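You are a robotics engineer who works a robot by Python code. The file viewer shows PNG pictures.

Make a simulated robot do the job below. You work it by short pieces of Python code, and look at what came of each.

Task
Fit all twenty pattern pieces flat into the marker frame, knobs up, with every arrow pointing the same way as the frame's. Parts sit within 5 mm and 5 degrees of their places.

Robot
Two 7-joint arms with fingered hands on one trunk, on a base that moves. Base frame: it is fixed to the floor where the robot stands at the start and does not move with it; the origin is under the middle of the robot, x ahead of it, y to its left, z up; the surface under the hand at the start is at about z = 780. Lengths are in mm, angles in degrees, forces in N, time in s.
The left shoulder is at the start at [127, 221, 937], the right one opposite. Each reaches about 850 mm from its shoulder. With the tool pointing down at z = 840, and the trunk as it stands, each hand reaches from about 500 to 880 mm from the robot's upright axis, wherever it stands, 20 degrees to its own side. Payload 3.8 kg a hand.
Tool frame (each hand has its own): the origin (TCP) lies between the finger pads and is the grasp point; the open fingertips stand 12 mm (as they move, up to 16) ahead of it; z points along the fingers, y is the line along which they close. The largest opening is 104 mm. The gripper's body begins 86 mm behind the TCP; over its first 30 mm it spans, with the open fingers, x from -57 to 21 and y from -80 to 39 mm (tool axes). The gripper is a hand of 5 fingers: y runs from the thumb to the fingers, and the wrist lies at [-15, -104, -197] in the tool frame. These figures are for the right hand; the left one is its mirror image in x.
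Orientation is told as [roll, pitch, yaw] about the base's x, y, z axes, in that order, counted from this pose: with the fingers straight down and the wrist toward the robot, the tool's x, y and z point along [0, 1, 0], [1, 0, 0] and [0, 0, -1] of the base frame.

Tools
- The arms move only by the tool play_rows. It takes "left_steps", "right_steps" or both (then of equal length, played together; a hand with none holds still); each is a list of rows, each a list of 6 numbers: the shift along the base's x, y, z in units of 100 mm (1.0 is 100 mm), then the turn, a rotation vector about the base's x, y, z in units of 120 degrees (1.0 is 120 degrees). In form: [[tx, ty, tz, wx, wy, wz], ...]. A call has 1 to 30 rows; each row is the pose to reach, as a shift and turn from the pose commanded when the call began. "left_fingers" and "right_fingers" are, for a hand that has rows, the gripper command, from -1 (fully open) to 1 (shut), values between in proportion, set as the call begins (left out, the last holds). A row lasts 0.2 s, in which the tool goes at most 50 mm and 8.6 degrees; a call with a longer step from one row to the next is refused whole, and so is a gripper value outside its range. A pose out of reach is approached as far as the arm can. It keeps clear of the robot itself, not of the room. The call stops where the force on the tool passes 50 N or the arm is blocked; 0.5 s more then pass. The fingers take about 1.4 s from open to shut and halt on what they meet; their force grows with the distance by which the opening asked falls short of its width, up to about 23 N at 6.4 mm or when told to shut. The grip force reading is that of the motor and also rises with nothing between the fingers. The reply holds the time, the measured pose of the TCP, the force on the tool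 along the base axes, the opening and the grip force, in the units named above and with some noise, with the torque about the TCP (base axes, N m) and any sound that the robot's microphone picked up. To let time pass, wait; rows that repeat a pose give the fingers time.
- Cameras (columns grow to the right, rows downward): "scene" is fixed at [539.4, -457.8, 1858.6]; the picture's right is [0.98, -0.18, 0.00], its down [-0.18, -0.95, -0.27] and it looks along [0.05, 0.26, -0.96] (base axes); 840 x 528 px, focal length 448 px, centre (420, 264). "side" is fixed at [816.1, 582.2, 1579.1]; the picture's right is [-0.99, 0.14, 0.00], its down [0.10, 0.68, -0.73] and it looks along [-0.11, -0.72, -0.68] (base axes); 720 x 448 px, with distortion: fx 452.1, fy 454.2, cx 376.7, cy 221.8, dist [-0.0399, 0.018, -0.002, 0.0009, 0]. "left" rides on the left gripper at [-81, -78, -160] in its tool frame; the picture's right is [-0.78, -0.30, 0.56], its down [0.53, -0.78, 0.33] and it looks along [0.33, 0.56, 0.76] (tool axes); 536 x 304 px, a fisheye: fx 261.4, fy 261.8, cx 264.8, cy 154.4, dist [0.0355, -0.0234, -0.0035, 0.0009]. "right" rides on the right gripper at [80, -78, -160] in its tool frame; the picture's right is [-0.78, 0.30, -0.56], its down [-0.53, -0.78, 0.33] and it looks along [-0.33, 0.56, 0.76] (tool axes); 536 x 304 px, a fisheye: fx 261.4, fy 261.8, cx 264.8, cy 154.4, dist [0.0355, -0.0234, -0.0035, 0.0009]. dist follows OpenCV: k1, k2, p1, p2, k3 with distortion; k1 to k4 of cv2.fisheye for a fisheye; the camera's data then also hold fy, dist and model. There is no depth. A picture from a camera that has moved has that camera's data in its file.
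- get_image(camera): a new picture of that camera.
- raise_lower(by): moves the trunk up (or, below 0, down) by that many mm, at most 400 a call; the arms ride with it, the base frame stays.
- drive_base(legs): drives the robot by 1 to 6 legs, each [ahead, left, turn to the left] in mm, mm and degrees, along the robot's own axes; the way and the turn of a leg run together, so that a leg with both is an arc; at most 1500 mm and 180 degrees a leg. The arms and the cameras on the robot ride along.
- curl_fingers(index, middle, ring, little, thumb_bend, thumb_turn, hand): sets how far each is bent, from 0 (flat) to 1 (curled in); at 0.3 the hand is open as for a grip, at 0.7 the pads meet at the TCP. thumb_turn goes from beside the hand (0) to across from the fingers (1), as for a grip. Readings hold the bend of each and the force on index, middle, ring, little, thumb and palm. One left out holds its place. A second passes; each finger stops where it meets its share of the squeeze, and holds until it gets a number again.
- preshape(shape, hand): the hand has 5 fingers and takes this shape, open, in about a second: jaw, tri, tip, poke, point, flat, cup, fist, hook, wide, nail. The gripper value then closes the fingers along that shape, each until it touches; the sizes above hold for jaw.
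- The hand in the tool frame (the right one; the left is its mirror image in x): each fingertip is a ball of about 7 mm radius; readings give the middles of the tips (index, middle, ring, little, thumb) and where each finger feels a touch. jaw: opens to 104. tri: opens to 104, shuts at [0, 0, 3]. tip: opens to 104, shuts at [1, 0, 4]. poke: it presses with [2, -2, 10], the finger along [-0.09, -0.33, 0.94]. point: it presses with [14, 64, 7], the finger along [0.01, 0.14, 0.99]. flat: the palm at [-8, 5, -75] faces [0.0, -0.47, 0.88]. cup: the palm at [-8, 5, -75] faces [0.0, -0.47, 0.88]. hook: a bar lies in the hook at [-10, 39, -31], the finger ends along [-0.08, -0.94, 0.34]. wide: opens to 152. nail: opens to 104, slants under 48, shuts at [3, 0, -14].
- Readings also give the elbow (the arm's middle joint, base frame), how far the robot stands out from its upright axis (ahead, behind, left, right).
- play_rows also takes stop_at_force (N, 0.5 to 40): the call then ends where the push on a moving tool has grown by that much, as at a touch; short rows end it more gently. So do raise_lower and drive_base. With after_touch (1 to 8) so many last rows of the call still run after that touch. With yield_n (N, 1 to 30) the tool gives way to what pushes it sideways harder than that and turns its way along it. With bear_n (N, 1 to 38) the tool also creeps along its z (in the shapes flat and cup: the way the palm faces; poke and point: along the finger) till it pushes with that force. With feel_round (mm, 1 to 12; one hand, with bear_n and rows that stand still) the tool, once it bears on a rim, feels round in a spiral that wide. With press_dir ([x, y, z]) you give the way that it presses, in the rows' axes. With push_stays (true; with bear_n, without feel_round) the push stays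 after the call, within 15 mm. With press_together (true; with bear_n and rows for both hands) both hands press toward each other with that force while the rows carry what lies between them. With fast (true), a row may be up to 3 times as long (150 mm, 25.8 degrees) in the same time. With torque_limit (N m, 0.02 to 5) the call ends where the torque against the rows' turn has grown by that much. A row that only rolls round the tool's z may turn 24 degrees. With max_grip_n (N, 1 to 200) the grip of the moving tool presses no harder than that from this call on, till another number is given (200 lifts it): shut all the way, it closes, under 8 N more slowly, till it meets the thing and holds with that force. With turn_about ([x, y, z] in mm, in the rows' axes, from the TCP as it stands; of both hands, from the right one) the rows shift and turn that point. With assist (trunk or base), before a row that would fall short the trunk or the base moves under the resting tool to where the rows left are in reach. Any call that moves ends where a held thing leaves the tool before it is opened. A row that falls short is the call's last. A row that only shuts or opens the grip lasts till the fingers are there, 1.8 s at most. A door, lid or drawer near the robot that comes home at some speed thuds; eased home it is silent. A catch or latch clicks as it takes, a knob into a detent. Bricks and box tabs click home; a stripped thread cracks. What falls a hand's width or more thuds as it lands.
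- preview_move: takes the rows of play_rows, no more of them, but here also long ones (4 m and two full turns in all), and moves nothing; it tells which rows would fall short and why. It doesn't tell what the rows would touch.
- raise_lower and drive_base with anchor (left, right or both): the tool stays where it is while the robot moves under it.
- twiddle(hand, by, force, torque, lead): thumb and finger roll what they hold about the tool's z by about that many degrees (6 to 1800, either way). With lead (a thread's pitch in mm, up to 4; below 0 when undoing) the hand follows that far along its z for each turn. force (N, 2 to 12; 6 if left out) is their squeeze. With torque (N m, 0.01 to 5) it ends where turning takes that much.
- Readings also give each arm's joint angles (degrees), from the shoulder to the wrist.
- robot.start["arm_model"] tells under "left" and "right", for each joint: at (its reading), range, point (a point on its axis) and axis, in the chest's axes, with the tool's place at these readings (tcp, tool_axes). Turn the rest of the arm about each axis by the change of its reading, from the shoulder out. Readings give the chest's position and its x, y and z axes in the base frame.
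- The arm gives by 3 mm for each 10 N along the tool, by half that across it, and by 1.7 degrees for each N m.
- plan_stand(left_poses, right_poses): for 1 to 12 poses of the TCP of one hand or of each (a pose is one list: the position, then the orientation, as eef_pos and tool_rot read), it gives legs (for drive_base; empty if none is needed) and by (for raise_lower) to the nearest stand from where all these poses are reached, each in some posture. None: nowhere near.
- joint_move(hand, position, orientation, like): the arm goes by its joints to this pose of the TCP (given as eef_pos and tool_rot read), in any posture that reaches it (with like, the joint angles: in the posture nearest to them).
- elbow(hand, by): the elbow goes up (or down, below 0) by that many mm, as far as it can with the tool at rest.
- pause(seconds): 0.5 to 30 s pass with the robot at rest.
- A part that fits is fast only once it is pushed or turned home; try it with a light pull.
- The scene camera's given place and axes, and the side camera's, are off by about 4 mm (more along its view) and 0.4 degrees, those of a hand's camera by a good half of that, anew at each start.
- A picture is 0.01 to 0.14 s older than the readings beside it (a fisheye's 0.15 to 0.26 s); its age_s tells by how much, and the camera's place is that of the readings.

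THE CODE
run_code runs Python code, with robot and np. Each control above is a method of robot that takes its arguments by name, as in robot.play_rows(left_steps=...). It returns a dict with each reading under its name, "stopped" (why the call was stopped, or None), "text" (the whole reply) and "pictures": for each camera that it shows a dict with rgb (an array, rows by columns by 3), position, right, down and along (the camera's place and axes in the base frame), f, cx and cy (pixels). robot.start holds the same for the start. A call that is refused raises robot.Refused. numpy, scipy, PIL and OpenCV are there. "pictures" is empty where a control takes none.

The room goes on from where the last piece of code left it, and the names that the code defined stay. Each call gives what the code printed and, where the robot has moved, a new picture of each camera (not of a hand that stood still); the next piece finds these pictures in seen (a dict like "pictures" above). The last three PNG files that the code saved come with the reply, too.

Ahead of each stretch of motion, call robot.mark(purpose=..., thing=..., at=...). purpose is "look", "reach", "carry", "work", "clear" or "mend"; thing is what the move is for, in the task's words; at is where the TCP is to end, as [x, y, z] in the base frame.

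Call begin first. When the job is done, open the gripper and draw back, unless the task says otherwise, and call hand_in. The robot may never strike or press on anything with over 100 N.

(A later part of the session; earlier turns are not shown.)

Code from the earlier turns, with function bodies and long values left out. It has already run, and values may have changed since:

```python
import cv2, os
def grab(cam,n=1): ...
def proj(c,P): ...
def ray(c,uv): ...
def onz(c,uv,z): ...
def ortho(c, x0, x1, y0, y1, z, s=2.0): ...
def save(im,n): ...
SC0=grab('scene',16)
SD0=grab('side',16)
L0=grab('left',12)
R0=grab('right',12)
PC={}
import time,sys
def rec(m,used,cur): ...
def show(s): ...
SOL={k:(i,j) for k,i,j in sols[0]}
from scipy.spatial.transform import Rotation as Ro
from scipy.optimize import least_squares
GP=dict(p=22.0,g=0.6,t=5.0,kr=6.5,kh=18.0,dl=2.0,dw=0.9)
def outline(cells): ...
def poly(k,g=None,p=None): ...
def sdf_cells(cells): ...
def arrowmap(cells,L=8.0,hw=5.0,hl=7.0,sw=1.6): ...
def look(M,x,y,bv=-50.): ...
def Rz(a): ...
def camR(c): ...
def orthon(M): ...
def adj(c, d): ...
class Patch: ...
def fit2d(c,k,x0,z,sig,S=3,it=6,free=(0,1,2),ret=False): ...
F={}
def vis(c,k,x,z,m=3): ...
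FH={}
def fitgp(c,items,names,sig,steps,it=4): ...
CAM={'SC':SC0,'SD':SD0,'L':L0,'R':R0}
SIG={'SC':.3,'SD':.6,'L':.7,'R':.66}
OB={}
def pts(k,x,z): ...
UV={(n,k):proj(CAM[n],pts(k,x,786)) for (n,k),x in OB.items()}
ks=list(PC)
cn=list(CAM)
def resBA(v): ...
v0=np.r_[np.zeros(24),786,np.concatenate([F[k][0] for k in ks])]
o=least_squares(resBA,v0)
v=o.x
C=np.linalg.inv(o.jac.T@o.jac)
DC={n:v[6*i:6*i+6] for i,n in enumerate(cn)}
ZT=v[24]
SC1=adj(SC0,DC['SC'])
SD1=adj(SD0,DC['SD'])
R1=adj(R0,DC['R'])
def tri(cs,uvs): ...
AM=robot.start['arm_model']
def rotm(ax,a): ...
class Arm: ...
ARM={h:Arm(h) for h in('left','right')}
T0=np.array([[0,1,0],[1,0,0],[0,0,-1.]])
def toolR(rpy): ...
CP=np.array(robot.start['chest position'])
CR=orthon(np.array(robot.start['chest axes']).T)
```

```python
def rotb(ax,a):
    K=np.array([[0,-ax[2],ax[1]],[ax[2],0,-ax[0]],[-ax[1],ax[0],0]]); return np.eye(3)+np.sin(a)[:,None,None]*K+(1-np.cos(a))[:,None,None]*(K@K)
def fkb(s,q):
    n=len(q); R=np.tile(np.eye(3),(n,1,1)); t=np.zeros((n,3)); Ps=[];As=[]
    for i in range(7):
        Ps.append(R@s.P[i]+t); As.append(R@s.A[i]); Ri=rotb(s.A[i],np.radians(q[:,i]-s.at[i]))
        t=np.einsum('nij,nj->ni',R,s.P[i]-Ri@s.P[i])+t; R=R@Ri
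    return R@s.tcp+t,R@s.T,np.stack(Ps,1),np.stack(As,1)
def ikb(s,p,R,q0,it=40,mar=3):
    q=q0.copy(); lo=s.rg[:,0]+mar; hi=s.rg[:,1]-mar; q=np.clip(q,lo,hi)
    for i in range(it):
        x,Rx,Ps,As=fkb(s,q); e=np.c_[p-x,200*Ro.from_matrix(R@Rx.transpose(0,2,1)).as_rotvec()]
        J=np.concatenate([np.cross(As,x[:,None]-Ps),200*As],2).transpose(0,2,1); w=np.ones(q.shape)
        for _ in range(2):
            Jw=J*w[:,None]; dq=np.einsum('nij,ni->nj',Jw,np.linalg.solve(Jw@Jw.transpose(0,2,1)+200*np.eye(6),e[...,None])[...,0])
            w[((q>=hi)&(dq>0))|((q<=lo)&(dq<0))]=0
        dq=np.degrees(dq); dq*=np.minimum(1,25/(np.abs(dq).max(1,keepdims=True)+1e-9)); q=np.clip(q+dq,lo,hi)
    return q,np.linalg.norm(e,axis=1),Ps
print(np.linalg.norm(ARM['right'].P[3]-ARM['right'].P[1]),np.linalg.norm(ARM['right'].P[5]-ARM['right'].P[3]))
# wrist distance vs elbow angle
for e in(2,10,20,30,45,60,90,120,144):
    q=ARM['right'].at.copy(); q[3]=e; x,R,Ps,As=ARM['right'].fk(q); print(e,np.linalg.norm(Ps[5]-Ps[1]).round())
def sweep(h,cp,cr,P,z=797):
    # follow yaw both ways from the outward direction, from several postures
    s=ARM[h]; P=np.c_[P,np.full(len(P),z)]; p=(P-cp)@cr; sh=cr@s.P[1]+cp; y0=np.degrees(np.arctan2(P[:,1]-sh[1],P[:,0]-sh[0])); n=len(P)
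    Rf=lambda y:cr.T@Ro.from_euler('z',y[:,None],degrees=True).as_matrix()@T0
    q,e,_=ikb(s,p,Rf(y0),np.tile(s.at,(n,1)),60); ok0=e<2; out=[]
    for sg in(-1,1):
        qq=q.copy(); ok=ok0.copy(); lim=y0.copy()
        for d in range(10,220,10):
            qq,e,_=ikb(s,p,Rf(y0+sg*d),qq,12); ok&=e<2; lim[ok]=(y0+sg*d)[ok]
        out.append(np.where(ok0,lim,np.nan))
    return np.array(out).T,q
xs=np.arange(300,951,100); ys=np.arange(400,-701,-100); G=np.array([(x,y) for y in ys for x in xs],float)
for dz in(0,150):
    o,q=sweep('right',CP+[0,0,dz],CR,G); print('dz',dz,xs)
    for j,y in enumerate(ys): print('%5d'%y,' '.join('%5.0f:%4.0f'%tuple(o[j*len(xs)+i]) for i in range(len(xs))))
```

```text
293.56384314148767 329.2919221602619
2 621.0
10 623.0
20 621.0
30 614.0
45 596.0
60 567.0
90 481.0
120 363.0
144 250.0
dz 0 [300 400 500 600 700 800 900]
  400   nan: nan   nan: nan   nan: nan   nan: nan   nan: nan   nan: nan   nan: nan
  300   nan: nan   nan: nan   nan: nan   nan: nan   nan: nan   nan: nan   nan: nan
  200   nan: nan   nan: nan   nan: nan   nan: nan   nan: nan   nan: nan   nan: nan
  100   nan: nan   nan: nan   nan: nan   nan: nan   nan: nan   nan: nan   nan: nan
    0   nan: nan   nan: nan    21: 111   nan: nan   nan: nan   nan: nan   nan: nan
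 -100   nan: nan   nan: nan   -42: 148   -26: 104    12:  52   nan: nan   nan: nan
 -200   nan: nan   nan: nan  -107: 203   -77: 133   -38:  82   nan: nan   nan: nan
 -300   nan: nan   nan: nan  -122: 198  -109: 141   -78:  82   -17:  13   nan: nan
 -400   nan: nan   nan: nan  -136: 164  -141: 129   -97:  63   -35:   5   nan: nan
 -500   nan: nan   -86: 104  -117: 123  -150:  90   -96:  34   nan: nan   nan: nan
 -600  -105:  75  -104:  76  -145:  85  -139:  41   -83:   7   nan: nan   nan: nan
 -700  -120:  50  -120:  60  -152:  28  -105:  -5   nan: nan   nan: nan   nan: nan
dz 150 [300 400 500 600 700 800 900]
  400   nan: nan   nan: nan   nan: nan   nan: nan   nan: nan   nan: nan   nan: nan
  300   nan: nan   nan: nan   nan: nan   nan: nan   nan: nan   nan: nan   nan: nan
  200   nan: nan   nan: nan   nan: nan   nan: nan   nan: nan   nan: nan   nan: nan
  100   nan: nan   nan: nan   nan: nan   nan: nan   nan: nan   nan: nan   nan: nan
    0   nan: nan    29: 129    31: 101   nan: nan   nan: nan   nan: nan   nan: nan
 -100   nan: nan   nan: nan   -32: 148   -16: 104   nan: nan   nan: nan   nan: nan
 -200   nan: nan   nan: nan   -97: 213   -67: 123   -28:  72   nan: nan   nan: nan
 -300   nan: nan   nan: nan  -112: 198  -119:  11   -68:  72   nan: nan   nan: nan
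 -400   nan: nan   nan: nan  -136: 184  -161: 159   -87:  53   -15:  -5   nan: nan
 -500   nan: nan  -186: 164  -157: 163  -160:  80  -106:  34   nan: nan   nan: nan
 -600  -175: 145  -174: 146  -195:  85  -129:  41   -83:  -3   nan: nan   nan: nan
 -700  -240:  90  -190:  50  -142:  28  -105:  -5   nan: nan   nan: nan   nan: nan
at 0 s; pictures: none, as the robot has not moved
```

```python
def ikms(h,p,R,ns=10,seed=0,mar=3):
    s=ARM[h]; rng=np.random.default_rng(seed); n=len(p)
    q0=rng.uniform(s.rg[:,0]*.7,s.rg[:,1]*.7,(ns,7)); q0[:,0]=rng.uniform(40,150,ns); q0[:,1]=rng.uniform(10,80,ns); q0[:,3]=rng.uniform(40,110,ns)
    q,e,Ps=ikb(s,np.repeat(p,ns,0),np.repeat(R,ns,0),np.tile(q0,(n,1)),35,mar)
    return q.reshape(n,ns,7),e.reshape(n,ns),Ps.reshape(n,ns,7,3)
yaws=np.arange(-180,180,20)
def ymap(h,cp,cr,P,z=797):
    p=np.repeat((np.c_[P,np.full(len(P),z)]-cp)@cr,len(yaws),0); R=np.tile(cr.T@Ro.from_euler('z',yaws[:,None],degrees=True).as_matrix()@T0,(len(P),1,1))
    q,e,Ps=ikms(h,p,R,8); ez=(Ps[:,:,3]@cr.T+cp)[...,2]
    return ((e<2)&(ez>860)).any(1).reshape(len(P),-1)
xs=np.arange(350,851,100); ys=np.arange(300,-701,-100); G=np.array([(x,y) for y in ys for x in xs],float)
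t0=time.time()
for dz in(0,150):
    o=ymap('right',CP+[0,0,dz],CR,G); print('dz',dz,xs)
    for j,y in enumerate(ys): print('%5d'%y,' | '.join(''.join(('0' if yy==0 else '#') if b else '.' for b,yy in zip(o[j*len(xs)+i],yaws)) for i in range(len(xs))))
print(time.time()-t0)
```

```text
dz 0 [350 450 550 650 750 850]
  300 ...........#####.. | ...........####... | ...........###.... | .................. | .................. | ..................
  200 #........0######## | ........#0######## | ........#0######.. | .........0####.... | .................. | ..................
  100 #########0##.##### | #########0######## | .....####0######## | .......##0#####... | .........0##...... | ..................
    0 #########.....#### | #########0######## | #########0######## | .....####0######.. | .......##0###..... | ..................
 -100 #######.......#### | #########..####### | #########0######## | ...######0#######. | ......###0####.... | ..................
 -200 #####.........#### | #######....####### | #########0######## | ...######0#######. | .....####0###..... | ........#0........
 -300 ####.........##### | #######...######## | #########0######## | ..#######0######.. | .....####0###..... | ........#.........
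 -400 ####......######## | #########0######## | #########0######## | ..#######0#####... | .....####0##...... | ..................
 -500 ######.##0######## | #########0######## | #########0######.. | ...######0###..... | .....####0........ | ..................
 -600 #########0######## | #########0#####.## | .########0###..... | ....#####0#....... | .................. | ..................
 -700 #########0###....# | .########0##...... | ...######0........ | .....####......... | .................. | ..................
dz 150 [350 450 550 650 750 850]
  300 ...........#####.. | ...........####... | ...........##..... | .................. | .................. | ..................
  200 #........0######## | ........#0######## | ........#0######.. | .........0####.... | .................. | ..................
  100 #########0######## | #########0######## | .....####0######## | .......##0#####... | .........0##...... | ..................
    0 #########....##### | #########0######## | #########0######## | .....####0######.. | .......##0###..... | ..................
 -100 #######.......#### | #########..####### | #########0######## | ...######0#######. | ......###0###..... | ..................
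 -200 #####.........#### | ########...####### | #########0######## | ..#######0#######. | .....####0###..... | ..................
 -300 ####........###### | #######...######## | #########0######## | .########0######.. | .....####0###..... | ..................
 -400 ####......######## | #########0######## | #########0######## | ..#######0####.... | .....####0##...... | ..................
 -500 #########0######## | #########0######## | #########0######## | ...######0###..... | .....####0........ | ..................
 -600 #########0######## | #########0######## | .########0###..... | ....#####0#....... | .................. | ..................
 -700 #########0###....# | .########0##...... | ...######0........ | ......##.......... | .................. | ..................
9.916279315948486
at 0 s; pictures: none, as the robot has not moved
```

```python
from scipy.ndimage import map_coordinates, gaussian_filter1d
def prof(c,A,B,n,z,rng=6,step=.2,nseg=6,ns=60):
    # mean colour profiles across a line A-B (normal n) on plane z
    s=np.arange(-rng,rng+1e-6,step); out=[]
    for i in range(nseg):
        t=(i+np.linspace(0,1,ns))/nseg; P=A+(B-A)*t[:,None]; Q=P[:,None]+s[None,:,None]*n
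        uv=proj(c,np.concatenate([Q,np.full(Q.shape[:2]+(1,),z)],-1))
        out.append(np.stack([map_coordinates(c['rgb'][...,ch],[uv[...,1],uv[...,0]],order=1).mean(0) for ch in range(3)],-1))
    return s,np.array(out)
FR=dict(c=np.array([625.3,-491.0]),th=-2.2)
def f2w(u): return FR['c']+np.asarray(u)@Rz(FR['th'])[:2,:2].T
def w2f(p): return (np.asarray(p)-FR['c'])@Rz(FR['th'])[:2,:2]
def edges(c,z):
    R=Rz(FR['th'])[:2,:2]
    for nm,A,B,n in(('-x',(-121,-155),(-121,155),(-1,0)),('+x',(121,-155),(121,155),(1,0)),('-y',(-111,-165),(111,-165),(0,-1)),('+y',(-111,165),(111,165),(0,1)),
                    ('o-x',(-161,-175),(-161,175),(-1,0)),('o+x',(141,-175),(141,175),(1,0)),('o-y',(-150,-185),(130,-185),(0,-1)),('o+y',(-150,185),(130,185),(0,1))):
        s,p=prof(c,f2w(A),f2w(B),R@np.array(n),z); r=p[...,0]; g=gaussian_filter1d(r,4,axis=1,order=1)*(-1 if nm[0]=='o' else 1)
        print(nm,s[g.argmax(1)].round(1))
edges(SC1,795); print(); edges(SD1,795); print(); edges(R1,795)
def tgt(k): i,j=SOL[k]; return np.r_[f2w([(i-5)*22,(j-7)*22]),FR['th']]
SGN=np.array([[869,-335,779],[829,-755,777],[934,-341,1073.]])
def signd(P):
    a=SGN[1]-SGN[0]; b=SGN[2]-SGN[0]; d=P-SGN[0]; s=np.clip(d@a/(a@a),0,1); t=np.clip(d@b/(b@b),0,1)
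    return np.linalg.norm(d-s[...,None]*a-t[...,None]*b,axis=-1)
def quality(h,st,xy,yaw,z=797,dz=0,ns=6):
    cr=Rz(st[2])@CR; cp=Rz(st[2])@CP+[st[0],st[1],dz]; P=np.c_[xy,np.full(len(xy),z)]
    Rw=Ro.from_euler('z',yaw[:,None],degrees=True).as_matrix()@T0
    q,e,Ps=ikms(h,(P-cp)@cr,cr.T@Rw,ns,mar=10); W=Ps@cr.T+cp; el=W[:,:,3]; wr=W[:,:,5]
    d=np.linalg.norm(wr-W[:,:,1],axis=-1); sd=np.minimum(signd(wr),np.minimum(signd(el),signd((el+wr)/2)))
    cam=P+Rw@np.array([80 if h=='right' else -80,-78,-160.])
    Pc=Ps[:,:,5]; body=np.hypot(np.maximum(Pc[...,0]-150,0),np.maximum(np.abs(Pc[...,1])-150,0))
    m=np.minimum.reduce([(623-d)*1.5,sd-75,(signd(cam)-45)[:,None]+0*d,d-280,body-90,np.full(d.shape,100.)])
    m=np.where((e<2)&(el[...,2]>900),m,-99); return m.max(1)
def evalstand(h,st,dz=0):
    out={}
    ks=list(PC); A=np.repeat([PC[k]['x'] for k in ks],len(yaws),0); B=np.repeat([tgt(k) for k in ks],len(yaws),0); y=np.tile(yaws,20).astype(float)
    a=quality(h,st,A[:,:2],y,dz=dz).reshape(20,-1); b=quality(h,st,B[:,:2],y+B[:,2]-A[:,2],dz=dz).reshape(20,-1)
    m=np.minimum(a,b); return m.max(1),yaws[m.argmax(1)]
t0=time.time()
for st in([200,0,20],[200,60,20],[180,-20,40],[180,-80,40],[230,40,20],[250,100,0],[220,-20,30]):
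    m,y=evalstand('right',st); print(st,m.round().astype(int).tolist())
for st in([200,-200,-20],[180,-180,-40],[220,-220,-30]):
    m,y=evalstand('left',st); print('L',st,m.round().astype(int).tolist())
print(time.time()-t0)
```

```text
-x [0.8 1.  1.  1.4 1.4 1.6]
+x [1.8 1.8 1.6 1.6 1.4 1.4]
-y [2.  2.  1.6 1.6 1.8 1.4]
+y [0.8 1.2 1.  1.  1.2 1.4]
o-x [0.2 0.4 0.6 0.8 0.8 1. ]
o+x [1.2 1.  0.8 0.8 0.6 0.4]
o-y [1.6 1.6 1.4 1.4 1.2 1.2]
o+y [0.2 0.2 0.6 0.6 0.6 1. ]

-x [1.6 1.6 1.8 2.  1.8 2.2]
+x [1.8 1.8 2.  2.4 1.8 1.2]
-y [4.  3.6 2.6 3.  2.  1.6]
+y [ 0.6  0.   0.8  0.  -0.6  0.6]
o-x [0.6 1.  1.  1.2 1.2 1.2]
o+x [1.4 1.4 1.6 1.4 1.2 0.6]
o-y [3.6 3.2 3.2 3.6 3.8 3.6]
o+y [ 0.2 -0.6  0.   0.8  1.2  1.6]

-x [1.  1.4 2.4 6.  1.6 1.8]
+x [-3.8 -1.2  3.8  1.6  3.   1.2]
-y [ 4.   6.  -4.4 -3.8 -2.   4. ]
+y [0.2 0.2 0.4 0.6 0.8 1.2]
o-x [ 1.6  1.8  2.2 -1.4  1.8  2. ]
o+x [ 6.   6.  -6.  -4.4  1.6  1.2]
o-y [ 4.4  4.4 -6.  -1.2  2.2  6. ]
o+y [1.2 1.4 1.2 1.2 1.4 1.4]
[200, 0, 20] [100, 100, 100, 44, 73, 100, 100, 60, 100, 100, 100, 100, 100, 48, 4, 100, 82, 98, 100, 100]
[200, 60, 20] [100, 100, 100, 77, 100, 100, 100, 91, 100, 100, 100, 100, 100, 75, -99, 100, 97, 100, 100, 97]
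[180, -20, 40] [100, 100, 100, 68, 90, 100, 100, 92, 100, 100, 96, 100, 100, 62, -99, 88, 82, 100, 91, 100]
[180, -80, 40] [100, 100, 100, 61, 42, 100, 100, 55, 100, 100, 100, 100, 100, 31, -99, 83, 67, 86, 100, 99]
[230, 40, 20] [100, 100, 100, 91, 91, 100, 100, 86, 100, 100, 97, 100, 100, 62, -99, 100, 82, 98, 100, 85]
[250, 100, 0] [100, 90, 100, 43, 100, 100, 100, 21, 100, 100, 100, 100, 100, -99, -99, 100, 94, 100, 70, 100]
[220, -20, 30] [100, 100, 100, 86, 46, 100, 89, 64, 100, 100, 94, 100, 100, 55, -99, 100, 72, 88, 100, 100]
L [200, -200, -20] [100, 100, 100, 49, 85, 100, 100, 100, 100, 21, 75, 100, 100, 100, -99, 78, 95, 100, -99, -6]
L [180, -180, -40] [100, 100, 100, 92, 100, 100, 100, 100, 100, 100, 89, 100, 100, 78, -99, 76, 77, 100, 100, 84]
L [220, -220, -30] [100, 100, 100, 76, 63, 94, 100, 99, 94, 51, 72, 100, 100, 84, -99, 46, 89, 100, 4, 24]
21.217668533325195
at 0 s; pictures: none, as the robot has not moved
```

```python
for i in range(4):
    p=robot.get_image(camera='right')['pictures']['right']; print(p['position'],p['right'],p['along'],p['age_s'])
FR=dict(c=f2w([0.25,-0.3]),th=-2.1)
ST=dict(p=np.array(robot.start['right_eef_pos'],float),R=toolR([0,0,0]),yaw=0.0,last=robot.start)
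def smooth_path(p0,y0,via,p1,y1,vmax=42,wmax=8.0,ease=True,yr=(0.,1.),nmin=3,rad=40):
    # polyline with rounded corners; yaw runs over the share yr of the way; returns positions, yaws
    W=[np.array(p0,float)]+[np.array(v,float) for v in via]+[np.array(p1,float)]; P=[W[0]]
    for i in range(1,len(W)-1):
        a=W[i-1]-W[i]; b=W[i+1]-W[i]; la=np.linalg.norm(a); lb=np.linalg.norm(b)
        A=W[i]+a/la*min(rad,la*.5); B=W[i]+b/lb*min(rad,lb*.5)
        for t in np.linspace(0,1,20): P.append((1-t)**2*A+2*t*(1-t)*W[i]+t*t*B)
    P.append(W[-1]); P=np.array(P); s=np.r_[0,np.cumsum(np.linalg.norm(np.diff(P,axis=0),axis=1)+1e-9)]
    ss=np.linspace(0,s[-1],800); Q=np.stack([np.interp(ss,s,P[:,j]) for j in range(3)],1)
    a,b=(yr if yr[1]<=1 and yr[1]>0 else (yr[0]/s[-1],1+yr[1]/s[-1]))
    u=np.clip((ss/s[-1]-a)/(b-a),0,1); Y=y0+(y1-y0)*u
    ds=s[-1]/799; v=np.full(799,float(vmax))
    if ease: m=(ss[1:]+ss[:-1])/2; v=np.minimum(v,np.sqrt(2*14*np.minimum(m,s[-1]-m))+2)
    dt=np.maximum(ds/v,np.abs(np.diff(Y))/wmax); T=np.r_[0,np.cumsum(dt)]; n=max(nmin,int(np.ceil(T[-1])))
    tt=np.linspace(0,T[-1],n+1)[1:]
    return np.stack([np.interp(tt,T,Q[:,j]) for j in range(3)],1),np.interp(tt,T,Y)
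def rows_of(P,Y,p0=None,y0=None):
    p0=ST['p'] if p0 is None else p0; y0=ST['yaw'] if y0 is None else y0
    return [[*map(float,(p-p0)/100),0.,0.,float((y-y0)/120)] for p,y in zip(P,Y)]
def brief(r):
    print('t',r['time_s'],'stop',r['stopped'],'pos',r['right_eef_pos'],'rot',r['right_tool_rot'],'F',r['right_contact_force'],'w',r['right_gripper_width'],'ff',r['right_finger forces'],'\n   q',r['right_joint angles'],'el',r['right_elbow'],'chest',r['chest position'],'cmd',ST['p'].round(1),round(ST['yaw'],1))
def play(P,Y,quiet=False,**kw):
    P=np.asarray(P,float); Y=np.asarray(Y,float); n=len(P); parts=np.array_split(np.arange(n),int(np.ceil(n/30)))
    for ix in parts:
        r=robot.play_rows(right_steps=rows_of(P[ix],Y[ix]),**kw); ST['last']=r
        if r['stopped']:
            ST['p']=np.array(r['right_eef_pos'],float); ST['yaw']+=(r['right_tool_rot'][2]-ST['yaw']+180)%360-180; print(r['text']); break
        ST['p']=P[ix[-1]].copy(); ST['yaw']=float(Y[ix[-1]])
    if not quiet: brief(r)
    return r
def prev(poses):
    P=np.array([p[:3] for p in poses],float); Y=[p[3] for p in poses]
    return robot.preview_move(right_steps=rows_of(P,Y))['text']
x=PC[15]['x']; t=tgt(15); print(x,t)
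for y in(-20,0,20,40):
    print(y,prev([[x[0],x[1],850,y],[x[0],x[1],802,y],[x[0],x[1],860,y],[t[0],t[1],860,y+t[2]-x[2]],[t[0],t[1],806,y+t[2]-x[2]]]))
```

```text
[ 348.9 -185.6 1167.1] [ 0.2963 -0.7757  0.5571] [ 0.5556 -0.3344 -0.7612] 0.175
[ 348.9 -185.6 1167.1] [ 0.2963 -0.7757  0.5571] [ 0.5556 -0.3344 -0.7612] 0.175
[ 348.9 -185.6 1167.1] [ 0.2963 -0.7757  0.5571] [ 0.5556 -0.3344 -0.7612] 0.175
[ 348.9 -185.6 1167.1] [ 0.2963 -0.7757  0.5571] [ 0.5556 -0.3344 -0.7612] 0.175
[ 655.42721975 -174.50650769   48.50911241] [ 685.85084223 -647.62443324   -2.1       ]
-20 every row is in reach
right fingertips at the last pose, as now bent (base frame): [[710.0, -700.0, 803.0], [695.0, -707.0, 802.0], [679.0, -712.0, 806.0], [664.0, -715.0, 825.0], [666.0, -592.0, 804.0]]
0 every row is in reach
right fingertips at the last pose, as now bent (base frame): [[727.0, -688.0, 803.0], [714.0, -700.0, 802.0], [701.0, -711.0, 806.0], [688.0, -719.0, 825.0], [648.0, -602.0, 804.0]]
20 every row is in reach
right fingertips at the last pose, as now bent (base frame): [[738.0, -672.0, 803.0], [731.0, -687.0, 802.0], [722.0, -702.0, 806.0], [713.0, -713.0, 825.0], [635.0, -617.0, 804.0]]
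40 right hand would fall short: row 4, 5 (row 4: the arm is stretched; short by 13.0 mm and 1.0 degrees; another posture of the arm reaches the last pose; with assist the robot looks for a place from which the rows are in reach)
right fingertips at the last pose, as now bent (base frame): [[743.0, -652.0, 803.0], [741.0, -669.0, 802.0], [738.0, -686.0, 806.0], [733.0, -700.0, 825.0], [627.0, -637.0, 804.0]]
at 0 s; pictures: scene, side
```

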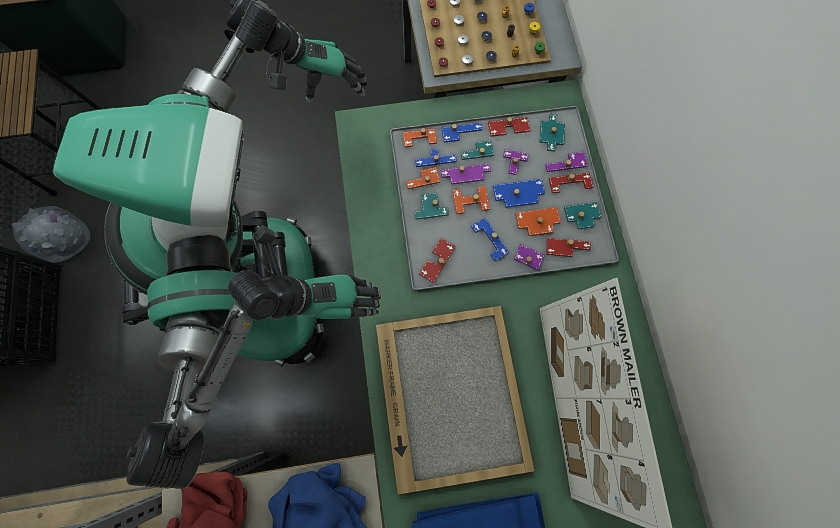

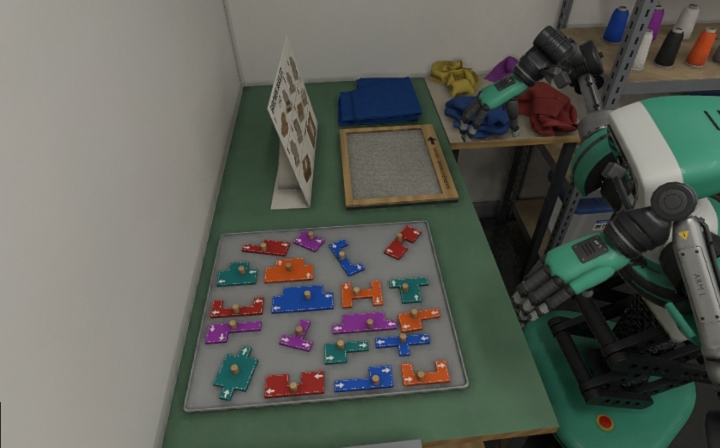

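```python
x=PC[15]['x']
robot.mark(purpose='reach',thing='red pattern piece with the notch (near corner of the tray)',at=[float(x[0]),float(x[1]),802.])
r=robot.preshape(shape='tri',hand='right'); print(r['right_fingertips'],r['right_bend'])
P,Y=smooth_path(ST['p'],0,[[x[0]-15,x[1]-6,880]],[x[0],x[1],835],0,rad=60)
r=play(P,Y,right_fingers=0.42); print(r['text'])
```

```text
[[8.4, 57.6, 2.6], [-9.3, 58.6, 3.7], [-25.3, -8.3, -50.1], [-35.8, -9.3, -55.5], [0.0, -59.1, 2.4]] [0.31, 0.3, 0.92, 0.92, 0.3, 0.97]
t 3.5 stop None pos [656.0, -174.6, 834.7] rot [0.0, 0.0, -0.1] F [-0.4, 0.6, 0.3] w 31.9 ff [0.0, 0.0, 0.0, 0.0, 0.0, 0.0] 
   q [-20.4, 138.0, 48.8, 102.3, 88.6, -53.9, 58.5] el [304.4, -401.3, 1090.5] chest [89.5, 0.3, 953.4] cmd [ 655.4 -174.5  835. ] 0.0
time_s: 3.5
left_eef_pos: [478.9, 190.1, 1005.8]
left_tool_rot: [0.0, 0.2, 0.1]
left_contact_force: [-0.1, 0.2, 0.2]
left_ft_torque: [0.01, 0.01, -0.01]
left_gripper_width: 103.9
left_gripper_force: 0.0
left_shape: jaw
left_bend: [0.3, 0.3, 0.3, 0.3, 0.3, 0.97]
left_finger forces: [0.1, 0.1, 0.0, 0.1, 0.0, 0.0]
left_fingertips: [[-5.9, 58.0, 3.2], [11.0, 59.2, 3.5], [27.2, 59.8, 0.1], [43.1, 57.4, -18.7], [0.1, -58.9, 2.1]]
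left_joint angles: [122.8, 53.8, -46.5, 119.9, 84.8, -115.0, 58.6]
left_elbow: [312.6, 443.7, 985.9]
right_eef_pos: [656.0, -174.6, 834.7]
right_tool_rot: [0.0, 0.0, -0.1]
right_contact_force: [-0.4, 0.6, 0.3]
right_ft_torque: [0.01, -0.01, 0.0]
right_gripper_width: 31.9
right_gripper_force: 0.0
right_shape: tri
right_bend: [0.58, 0.59, 0.95, 0.96, 0.58, 1.0]
right_finger forces: [0.0, 0.0, 0.0, 0.0, 0.0, 0.0]
right_fingertips: [[9.4, 22.1, 4.3], [-8.4, 21.8, 3.3], [-25.1, -7.0, -54.9], [-35.7, -7.8, -62.4], [-0.2, -21.2, 3.4]]
right_joint angles: [-20.4, 138.0, 48.8, 102.3, 88.6, -53.9, 58.5]
right_elbow: [304.4, -401.3, 1090.5]
right joints allow a turn about the tool's z of: [50.0, -100.0]
trunk travel left (down, up): [-50.0, 406.0]
robot x, y, heading: [-0.1, 2.1, 0.2]
stands out: [716.0, 316.0, 522.0, 479.0]
chest position: [89.5, 0.3, 953.4]
chest axes: [[0.9106, 0.0, -0.4133], [0.0, 1.0, 0.0001], [0.4133, 0.0, 0.9106]]
at 4 s; pictures: scene, right, side
```

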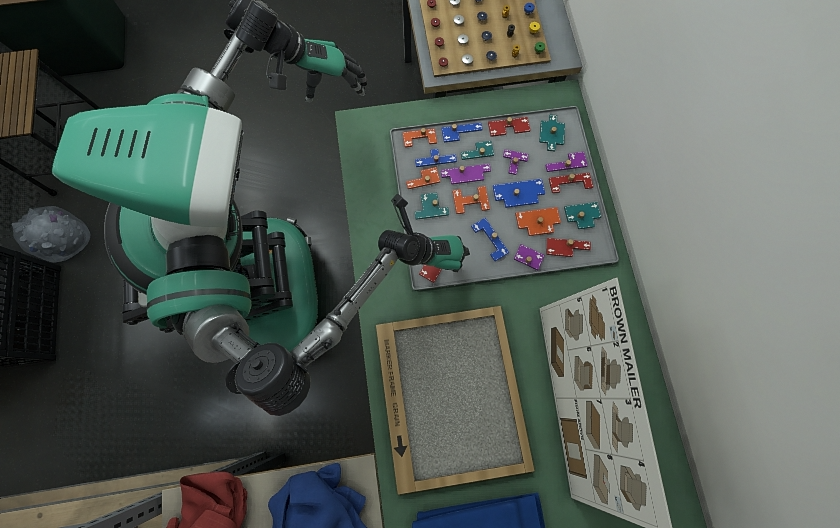

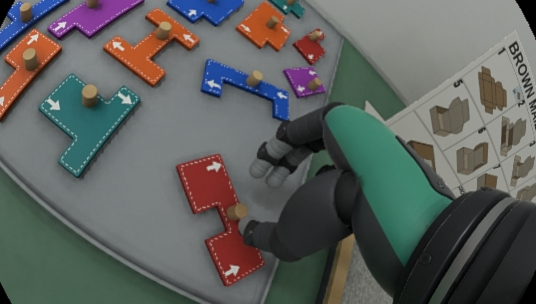

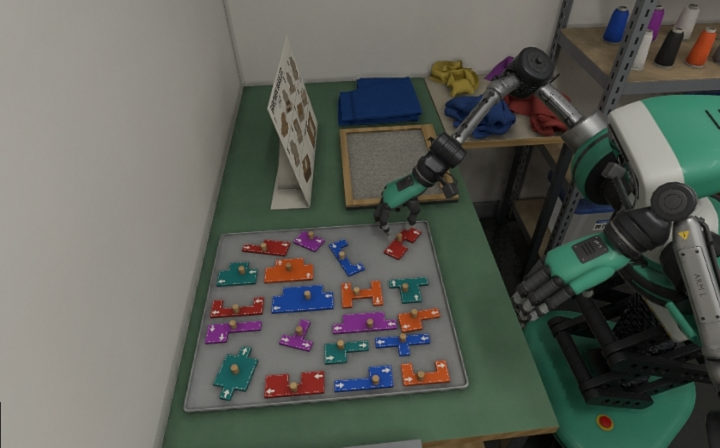

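```python
H1=grab('right',8); H1c=adj(H1,DC['R'])
save(cv2.resize(H1['rgb'][0:304,0:380],None,fx=4,fy=4,interpolation=cv2.INTER_CUBIC)*1.4,'a.png')
def rectify(c,R,T,half=70,s=8):
    g=(np.arange(2*half*s)+.5)/s-half; X,Y=np.meshgrid(g,-g); uv=proj(c,np.stack([X,Y,0*X],-1)@R.T+T).astype(np.float32)
    return cv2.remap(c['rgb'].astype(np.float32),uv[...,0],uv[...,1],cv2.INTER_CUBIC)
ims=[]
for k in(15,11,12,16,9):
    a=fit2d(H1c,k,PC[k]['x'],ZT,.6,S=2,it=10); print(k,a[0].round(2),(a[0]-PC[k]['x']).round(2),round(a[1],1))
    if k in(15,11):
        im=rectify(H1c,Rz(a[0][2]),np.r_[a[0][:2],ZT],62,7)*1.4; im=np.ascontiguousarray(im)
        P=poly(k); cv2.polylines(im,[np.round(np.c_[(P[:,0]+62)*7,(62-P[:,1])*7]).astype(np.int32)],True,(255,255,0),1); ims.append(im)
save(np.hstack(ims),'b.png')
```

```text
15 [ 655.24 -176.78   48.47] [-0.18 -2.28 -0.03] 10.6
11 [670.91 -19.85  -2.34] [ 0.51 -0.39  0.21] 8.4
12 [ 778.86  -25.14 -182.56] [ 1.97 -0.67  0.03] 9.7
16 [ 801.91 -136.51 -159.43] [ 2.29 -2.04  0.15] 9.6
9 [664.89  51.22  92.95] [0.82 0.86 0.28] 9.0
at 4 s; pictures: a.png, b.png
```

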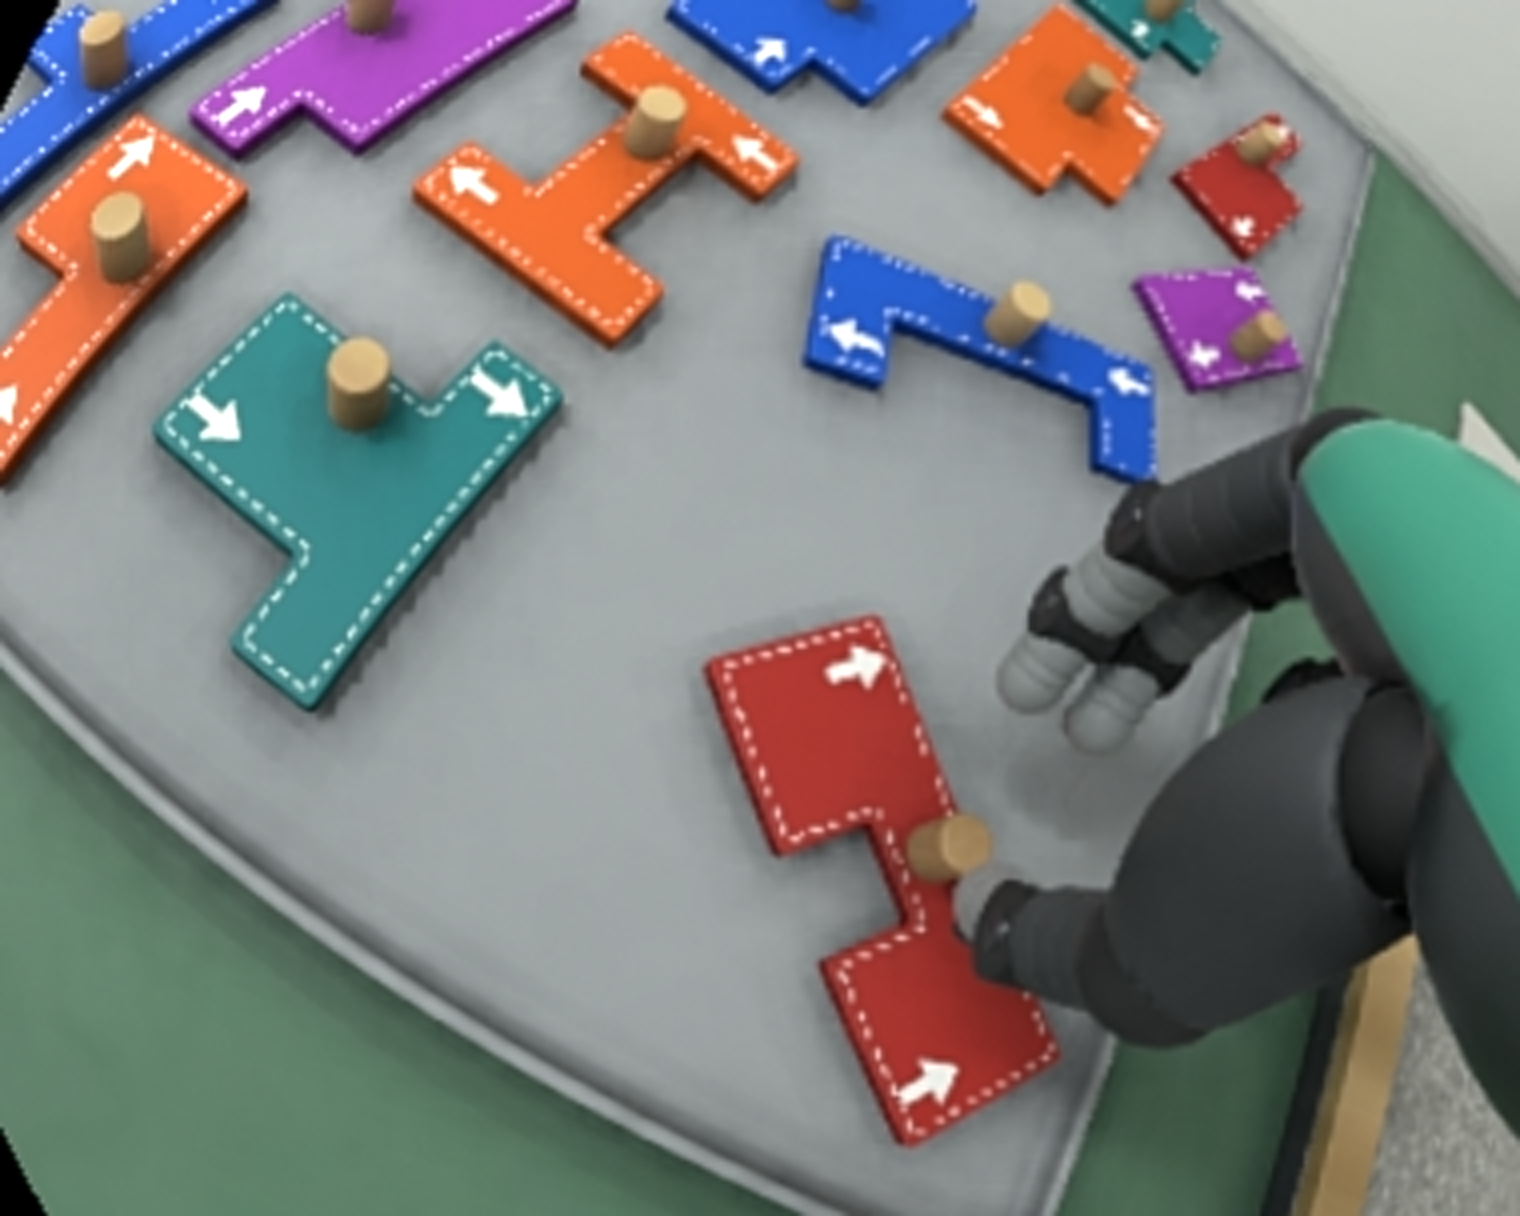

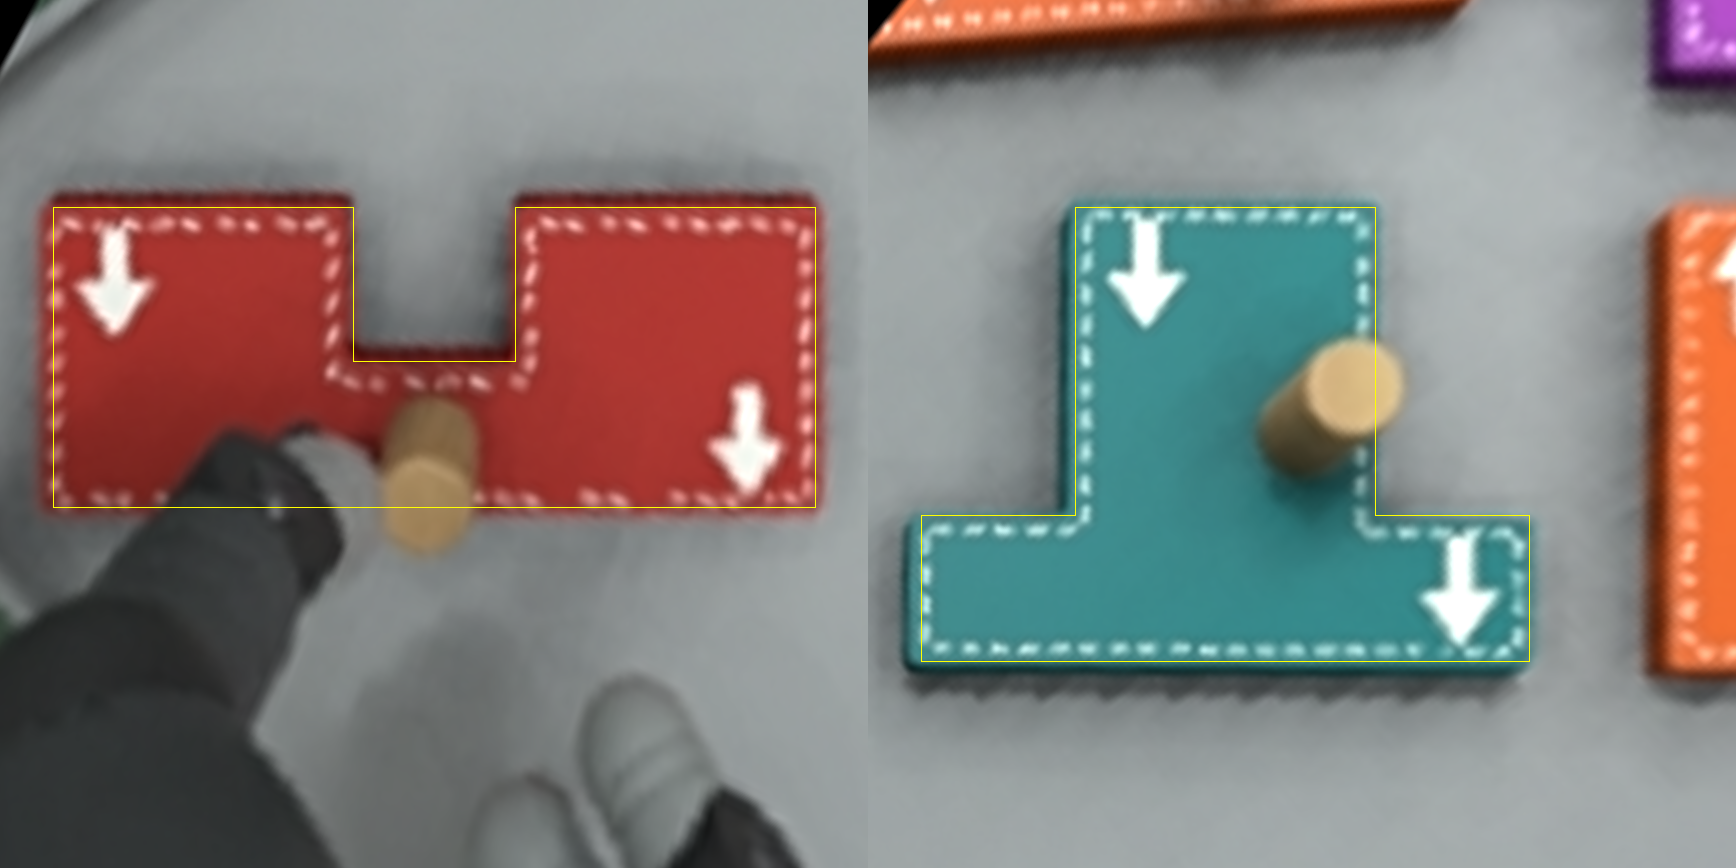

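```python
for k,p in PC.items(): p['arr']=arrowmap(p['cells'],L=8.0,hw=5.3,hl=8.0,sw=1.7)
FRM=dict(hx=122.3,hy=166.3,zt=795.,zf=788.)
def cam_samples(c,box,S):
    u0,v0,u1,v1=box
    U,V=np.meshgrid(u0+(np.arange((u1-u0)*S)+.5)/S-.5,v0+(np.arange((v1-v0)*S)+.5)/S-.5)
    return ray(c,np.stack([U,V],-1)).reshape(U.shape+(3,)).astype(np.float32)
def play_(Dw,org,k,R,T,w,gp):
    o=(R.T@(org-T)).astype(np.float32); D=Dw@R.astype(np.float32); ax=D[...,0]/D[...,2]; ay=D[...,1]/D[...,2]
    st=lambda d:np.clip(d*np.float32(1/w)+np.float32(.5),0,1); P=PC[k]; g=np.float32(gp['g'])
    x=o[0]-ax*o[2]; y=o[1]-ay*o[2]; d=look(P['sdf'],x,y)-g; ds=d
    for z in(-gp['t']/2,-gp['t']):
        z=np.float32(z); db=look(P['sdf'],x+ax*z,y+ay*z)-g; ds=np.maximum(ds,db)
    dl=np.float32(gp['dl']); dw=np.float32(gp['dw']/2); kh=np.float32(gp['kh']); kr=np.float32(gp['kr'])
    zz=np.clip(-(x*ax+y*ay)/(ax*ax+ay*ay+np.float32(1e-9)),0,kh)
    arr=look(P['arr'],x,y,0.)
    return dict(top=st(d),sil=st(ds),dash=(st(d-dl+dw)-st(d-dl-dw))*(1-arr),arr=arr,kn=st(kr-np.hypot(x+ax*zz,y+ay*zz)),kt=st(kr-np.hypot(x+ax*kh,y+ay*kh)),ds=ds,db=db,x=x,y=y)
def rim_(Dw,org,w,fr=None):
    fr=fr or FR; R=Rz(fr['th']); o=R.T@(org-np.r_[fr['c'],0]); D=Dw@R.astype(np.float32); out=[]
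    for z in(FRM['zt'],FRM['zf']):
        t=(z-o[2])/D[...,2]; d=np.maximum(np.abs(o[0]+D[...,0]*t)-FRM['hx'],np.abs(o[1]+D[...,1]*t)-FRM['hy']); out.append(d)
    a=np.clip(out[0]/w+.5,0,1); b=np.maximum(a,np.clip(out[1]/w+.5,0,1)); return a.astype(np.float32),b.astype(np.float32),np.exp(np.minimum(out[1],0)/4).astype(np.float32)
def pose6(x): return Ro.from_rotvec(np.radians([x[4],x[5],0])).as_matrix()@Rz(x[3]),np.array(x[:3],float)
def fitp(c,k,x0,free=(0,1,3),others={},rim=False,held=False,mask=None,sig=.6,S=2,it=8,prior=None,out=2.5,gp=None,rob=30,dbg=False):
    # x=(x,y,z top,yaw,tilt x,tilt y)
    gp=gp or GP; x=np.array(x0,float); R,T=pose6(x); P=poly(k); P=np.vstack([P,(P+np.roll(P,1,0))/2])
    P3=np.vstack([np.c_[P,0*P[:,0]],np.c_[P,0*P[:,0]-5],[[7,7,17],[-7,-7,17],[7,-7,17],[-7,7,17]]])
    if ((P3@R.T+T-c['position'])@c['along']).min()<20: return None
    uv=proj(c,P3@R.T+T); h,wd=c['rgb'].shape[:2]
    u0,v0=np.maximum(np.floor(uv.min(0))-7,0).astype(int); u1,v1=np.minimum(np.ceil(uv.max(0))+8,[wd,h]).astype(int)
    if u1-u0<14 or v1-v0<14: return None
    box=(u0,v0,u1,v1); img=c['rgb'][v0:v1,u0:u1].astype(np.float32); Dw=cam_samples(c,box,S); org=c['position']; px=np.linalg.norm(T-org)/c['f']; w=px/S*1.3
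    dn=lambda a:cv2.resize(np.ascontiguousarray(a,np.float32),(u1-u0,v1-v0),interpolation=cv2.INTER_AREA)
    bl=lambda a:cv2.GaussianBlur(dn(a),(7,7),sig)
    # fixed classes: list of (coverage, is it in front of a lying piece)
    free_=np.ones(Dw.shape[:2],np.float32); fx=[]; OL=[]
    for j,xo in others.items():
        if j==k or np.linalg.norm(xo[:2]-x[:2])>190: continue
        L=play_(Dw,org,j,*pose6(xo),w,gp)
        if L['sil'].max()>0 or L['kn'].max()>0: OL.append(L)
    kn=0*free_; kt=0*free_
    for L in OL: kn=np.maximum(kn,L['kn']); kt=np.maximum(kt,L['kt'])
    if OL: fx+=[(kn-kt,2),(kt,2)]; free_=free_*(1-kn)
    if rim: ra,rb,rs=rim_(Dw,org,w); fx.append((ra*free_,1)); free_=free_*(1-ra)
    for L in OL: fx+=[(L['top']*free_,1),(L['dash']*free_,1),(L['arr']*free_,1)]; free_=free_*(1-L['top'])
    for L in OL: fx.append((L['sil']*free_,0)); free_=free_*(1-L['sil'])
    if rim: fx.append((rb*free_,0)); free_=free_*(1-rb); fx.append((rs*free_,0))
    fx.append((free_,0))
    f2=sum((a for a,l in fx[:2] if l==2),0*free_)
    f1=np.clip(1-free_-sum((a for a,l in fx[:-1-int(rim)] if l==0),0*free_),0,1)
    def classes(x):
        L=play_(Dw,org,k,*pose6(x),w,gp); nk=1-L['kn']
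        if held: v=nk; side=(L['sil']-L['top'])*v; oc=[(1-L['sil'])*nk]*3
        else: v=nk*(1-f2); side=(L['sil']-L['top'])*nk*(1-f1); oc=[(1-L['sil'])*nk,(1-L['top'])*nk,nk]
        tp=L['top']*v; rr=np.hypot(L['x'],L['y'])
        cl=[tp,tp*L['x']/40,tp*L['y']/40,tp*np.exp(-rr/14),side,L['dash']*v,L['arr']*v,L['kn']-L['kt'],L['kt'],np.exp(np.minimum(L['db'],0)/4)*oc[0]*free_]
        return cl+[a*oc[l] for a,l in fx],L
    free=list(free); hs=np.array([.15,.15,.3,.15,.4,.4]); wt=None
    for i in range(it):
        cl,L=classes(x); A=np.stack([bl(a) for a in cl],-1)
        m=(dn(L['ds'])>-out*px)|(cv2.dilate(dn(L['kn']),np.ones((3,3)))>.05); m[:1]=m[-1:]=False; m[:,:1]=m[:,-1:]=False
        if mask is not None: m&=mask[v0:v1,u0:u1]
        if m.sum()<60: return None
        Am=A[m].astype(float); b=img[m].astype(float); wt=np.ones(len(b))
        for _ in range(2):
            Aw=Am*wt[:,None]; G=np.linalg.inv(Aw.T@Aw+2e-2*np.eye(Aw.shape[1])); col=G@Aw.T@(b*wt[:,None]); r=b-Am@col
            if _==0: wt=1/np.sqrt(1+(np.linalg.norm(r,axis=1)/rob)**2)
        c32=col.astype(np.float32); base=(A@c32)[m]; J=[]
        for j in free:
            c2,_=classes(x+np.eye(6)[j]*hs[j]); dI=(bl(np.stack(c2,-1)@c32)[m]-base)/hs[j]*wt[:,None]; J.append((dI-Aw@(G@(Aw.T@dI))).ravel())
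        J=np.stack(J,1); rw=(r*wt[:,None]).ravel(); s2=(rw**2).mean()*6; Hh=J.T@J/s2; gr=J.T@rw/s2
        if prior is not None:
            pw=1/np.array(prior[1],float)[free]**2; Hh=Hh+np.diag(pw); gr=gr+pw*(np.array(prior[0])-x)[free]
        dx=np.linalg.solve(Hh,gr); dx*=min(1,2.5/np.abs(dx).max()); x[free]+=dx
        if np.abs(dx).max()<.02: break
    o=dict(x=x,rms=np.sqrt((rw**2).mean()),H=Hh,sd=np.sqrt(np.diag(np.linalg.inv(Hh))),n=int(m.sum()),vis=(A[...,0][m].sum()*px*px/(len(PC[k]['cells'])*484)),free=free)
    if dbg: mod=A@c32; o['pic']=np.hstack([img,np.where(m[...,None],mod,img*.3),np.where(m[...,None],128+2*(img-mod),0)])
    return o
def polymask(Ps,shape=(304,536)):
    M=np.ones(shape,np.uint8)
    for P in Ps: cv2.fillPoly(M,[np.array(P,np.int32)],0)
    return M.astype(bool)
VIG=cv2.erode((H1['rgb'].sum(2)>12).astype(np.uint8)|np.pad(np.ones((304,400),np.uint8),((0,0),(68,68))),np.ones((5,5))).astype(bool)
MOPEN=polymask([[(235,222),(242,213),(275,214),(283,192),(264,188),(262,181),(246,174),(253,146),(273,132),(278,118),(330,98),(370,104),(460,190),(536,170),(536,304),(352,304),(345,232),(318,252),(295,266),(270,260),(243,248)]])&VIG
x6=lambda x,z:np.array([x[0],x[1],z,x[2],0,0.])
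for k in(15,11,12,16,9):
    o=fitp(H1c,k,x6(PC[k]['x'],788),free=(0,1,2,3),mask=MOPEN,dbg=True,it=12); print(k,o['x'].round(2),o['sd'].round(2),round(o['rms'],1))
    if k==15: save(cv2.resize(o['pic'],None,fx=5,fy=5,interpolation=cv2.INTER_NEAREST),'a.png'); x15=o['x']
    if k==11: x11=o['x']
for nm,vals in(('g',(.3,.5,.7,.9)),('t',(4,5,6,7)),('dl',(1.7,1.9,2.1,2.3))):
    print(nm,[(v,round(fitp(H1c,15,x15,free=(0,1,2,3),mask=MOPEN,gp={**GP,nm:v})['rms'],2),round(fitp(H1c,11,x11,free=(0,1,2,3),mask=MOPEN,gp={**GP,nm:v})['rms'],2)) for v in vals])
print([(v,round(fitp(H1c,15,x15,free=(0,1,2,3),mask=MOPEN,sig=v)['rms'],2)) for v in(.4,.5,.6,.7)])
```

```text
15 [ 653.64 -175.63  792.31   48.44    0.      0.  ] [0.02 0.02 0.06 0.02] 6.7
11 [668.94 -21.52 791.6   -2.71   0.     0.  ] [0.03 0.03 0.08 0.02] 6.8
12 [ 774.62  -26.71  792.01 -182.76    0.      0.  ] [0.08 0.04 0.09 0.04] 7.4
16 [ 797.52 -135.82  791.51 -159.53    0.      0.  ] [0.12 0.03 0.12 0.04] 7.6
9 [662.28  47.21 792.64  92.5    0.     0.  ] [0.08 0.11 0.16 0.04] 7.4
g [(0.3, np.float64(6.81), np.float64(6.94)), (0.5, np.float64(6.68), np.float64(6.81)), (0.7, np.float64(6.65), np.float64(6.74)), (0.9, np.float64(6.69), np.float64(6.76))]
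t [(4, np.float64(6.78), np.float64(6.81)), (5, np.float64(6.67), np.float64(6.79)), (6, np.float64(6.65), np.float64(6.78)), (7, np.float64(6.75), np.float64(6.76))]
dl [(1.7, np.float64(6.73), np.float64(6.89)), (1.9, np.float64(6.68), np.float64(6.81)), (2.1, np.float64(6.65), np.float64(6.78)), (2.3, np.float64(6.64), np.float64(6.81))]
[(0.4, np.float64(6.96)), (0.5, np.float64(6.76)), (0.6, np.float64(6.67)), (0.7, np.float64(6.65))]
at 4 s; pictures: a.png
```

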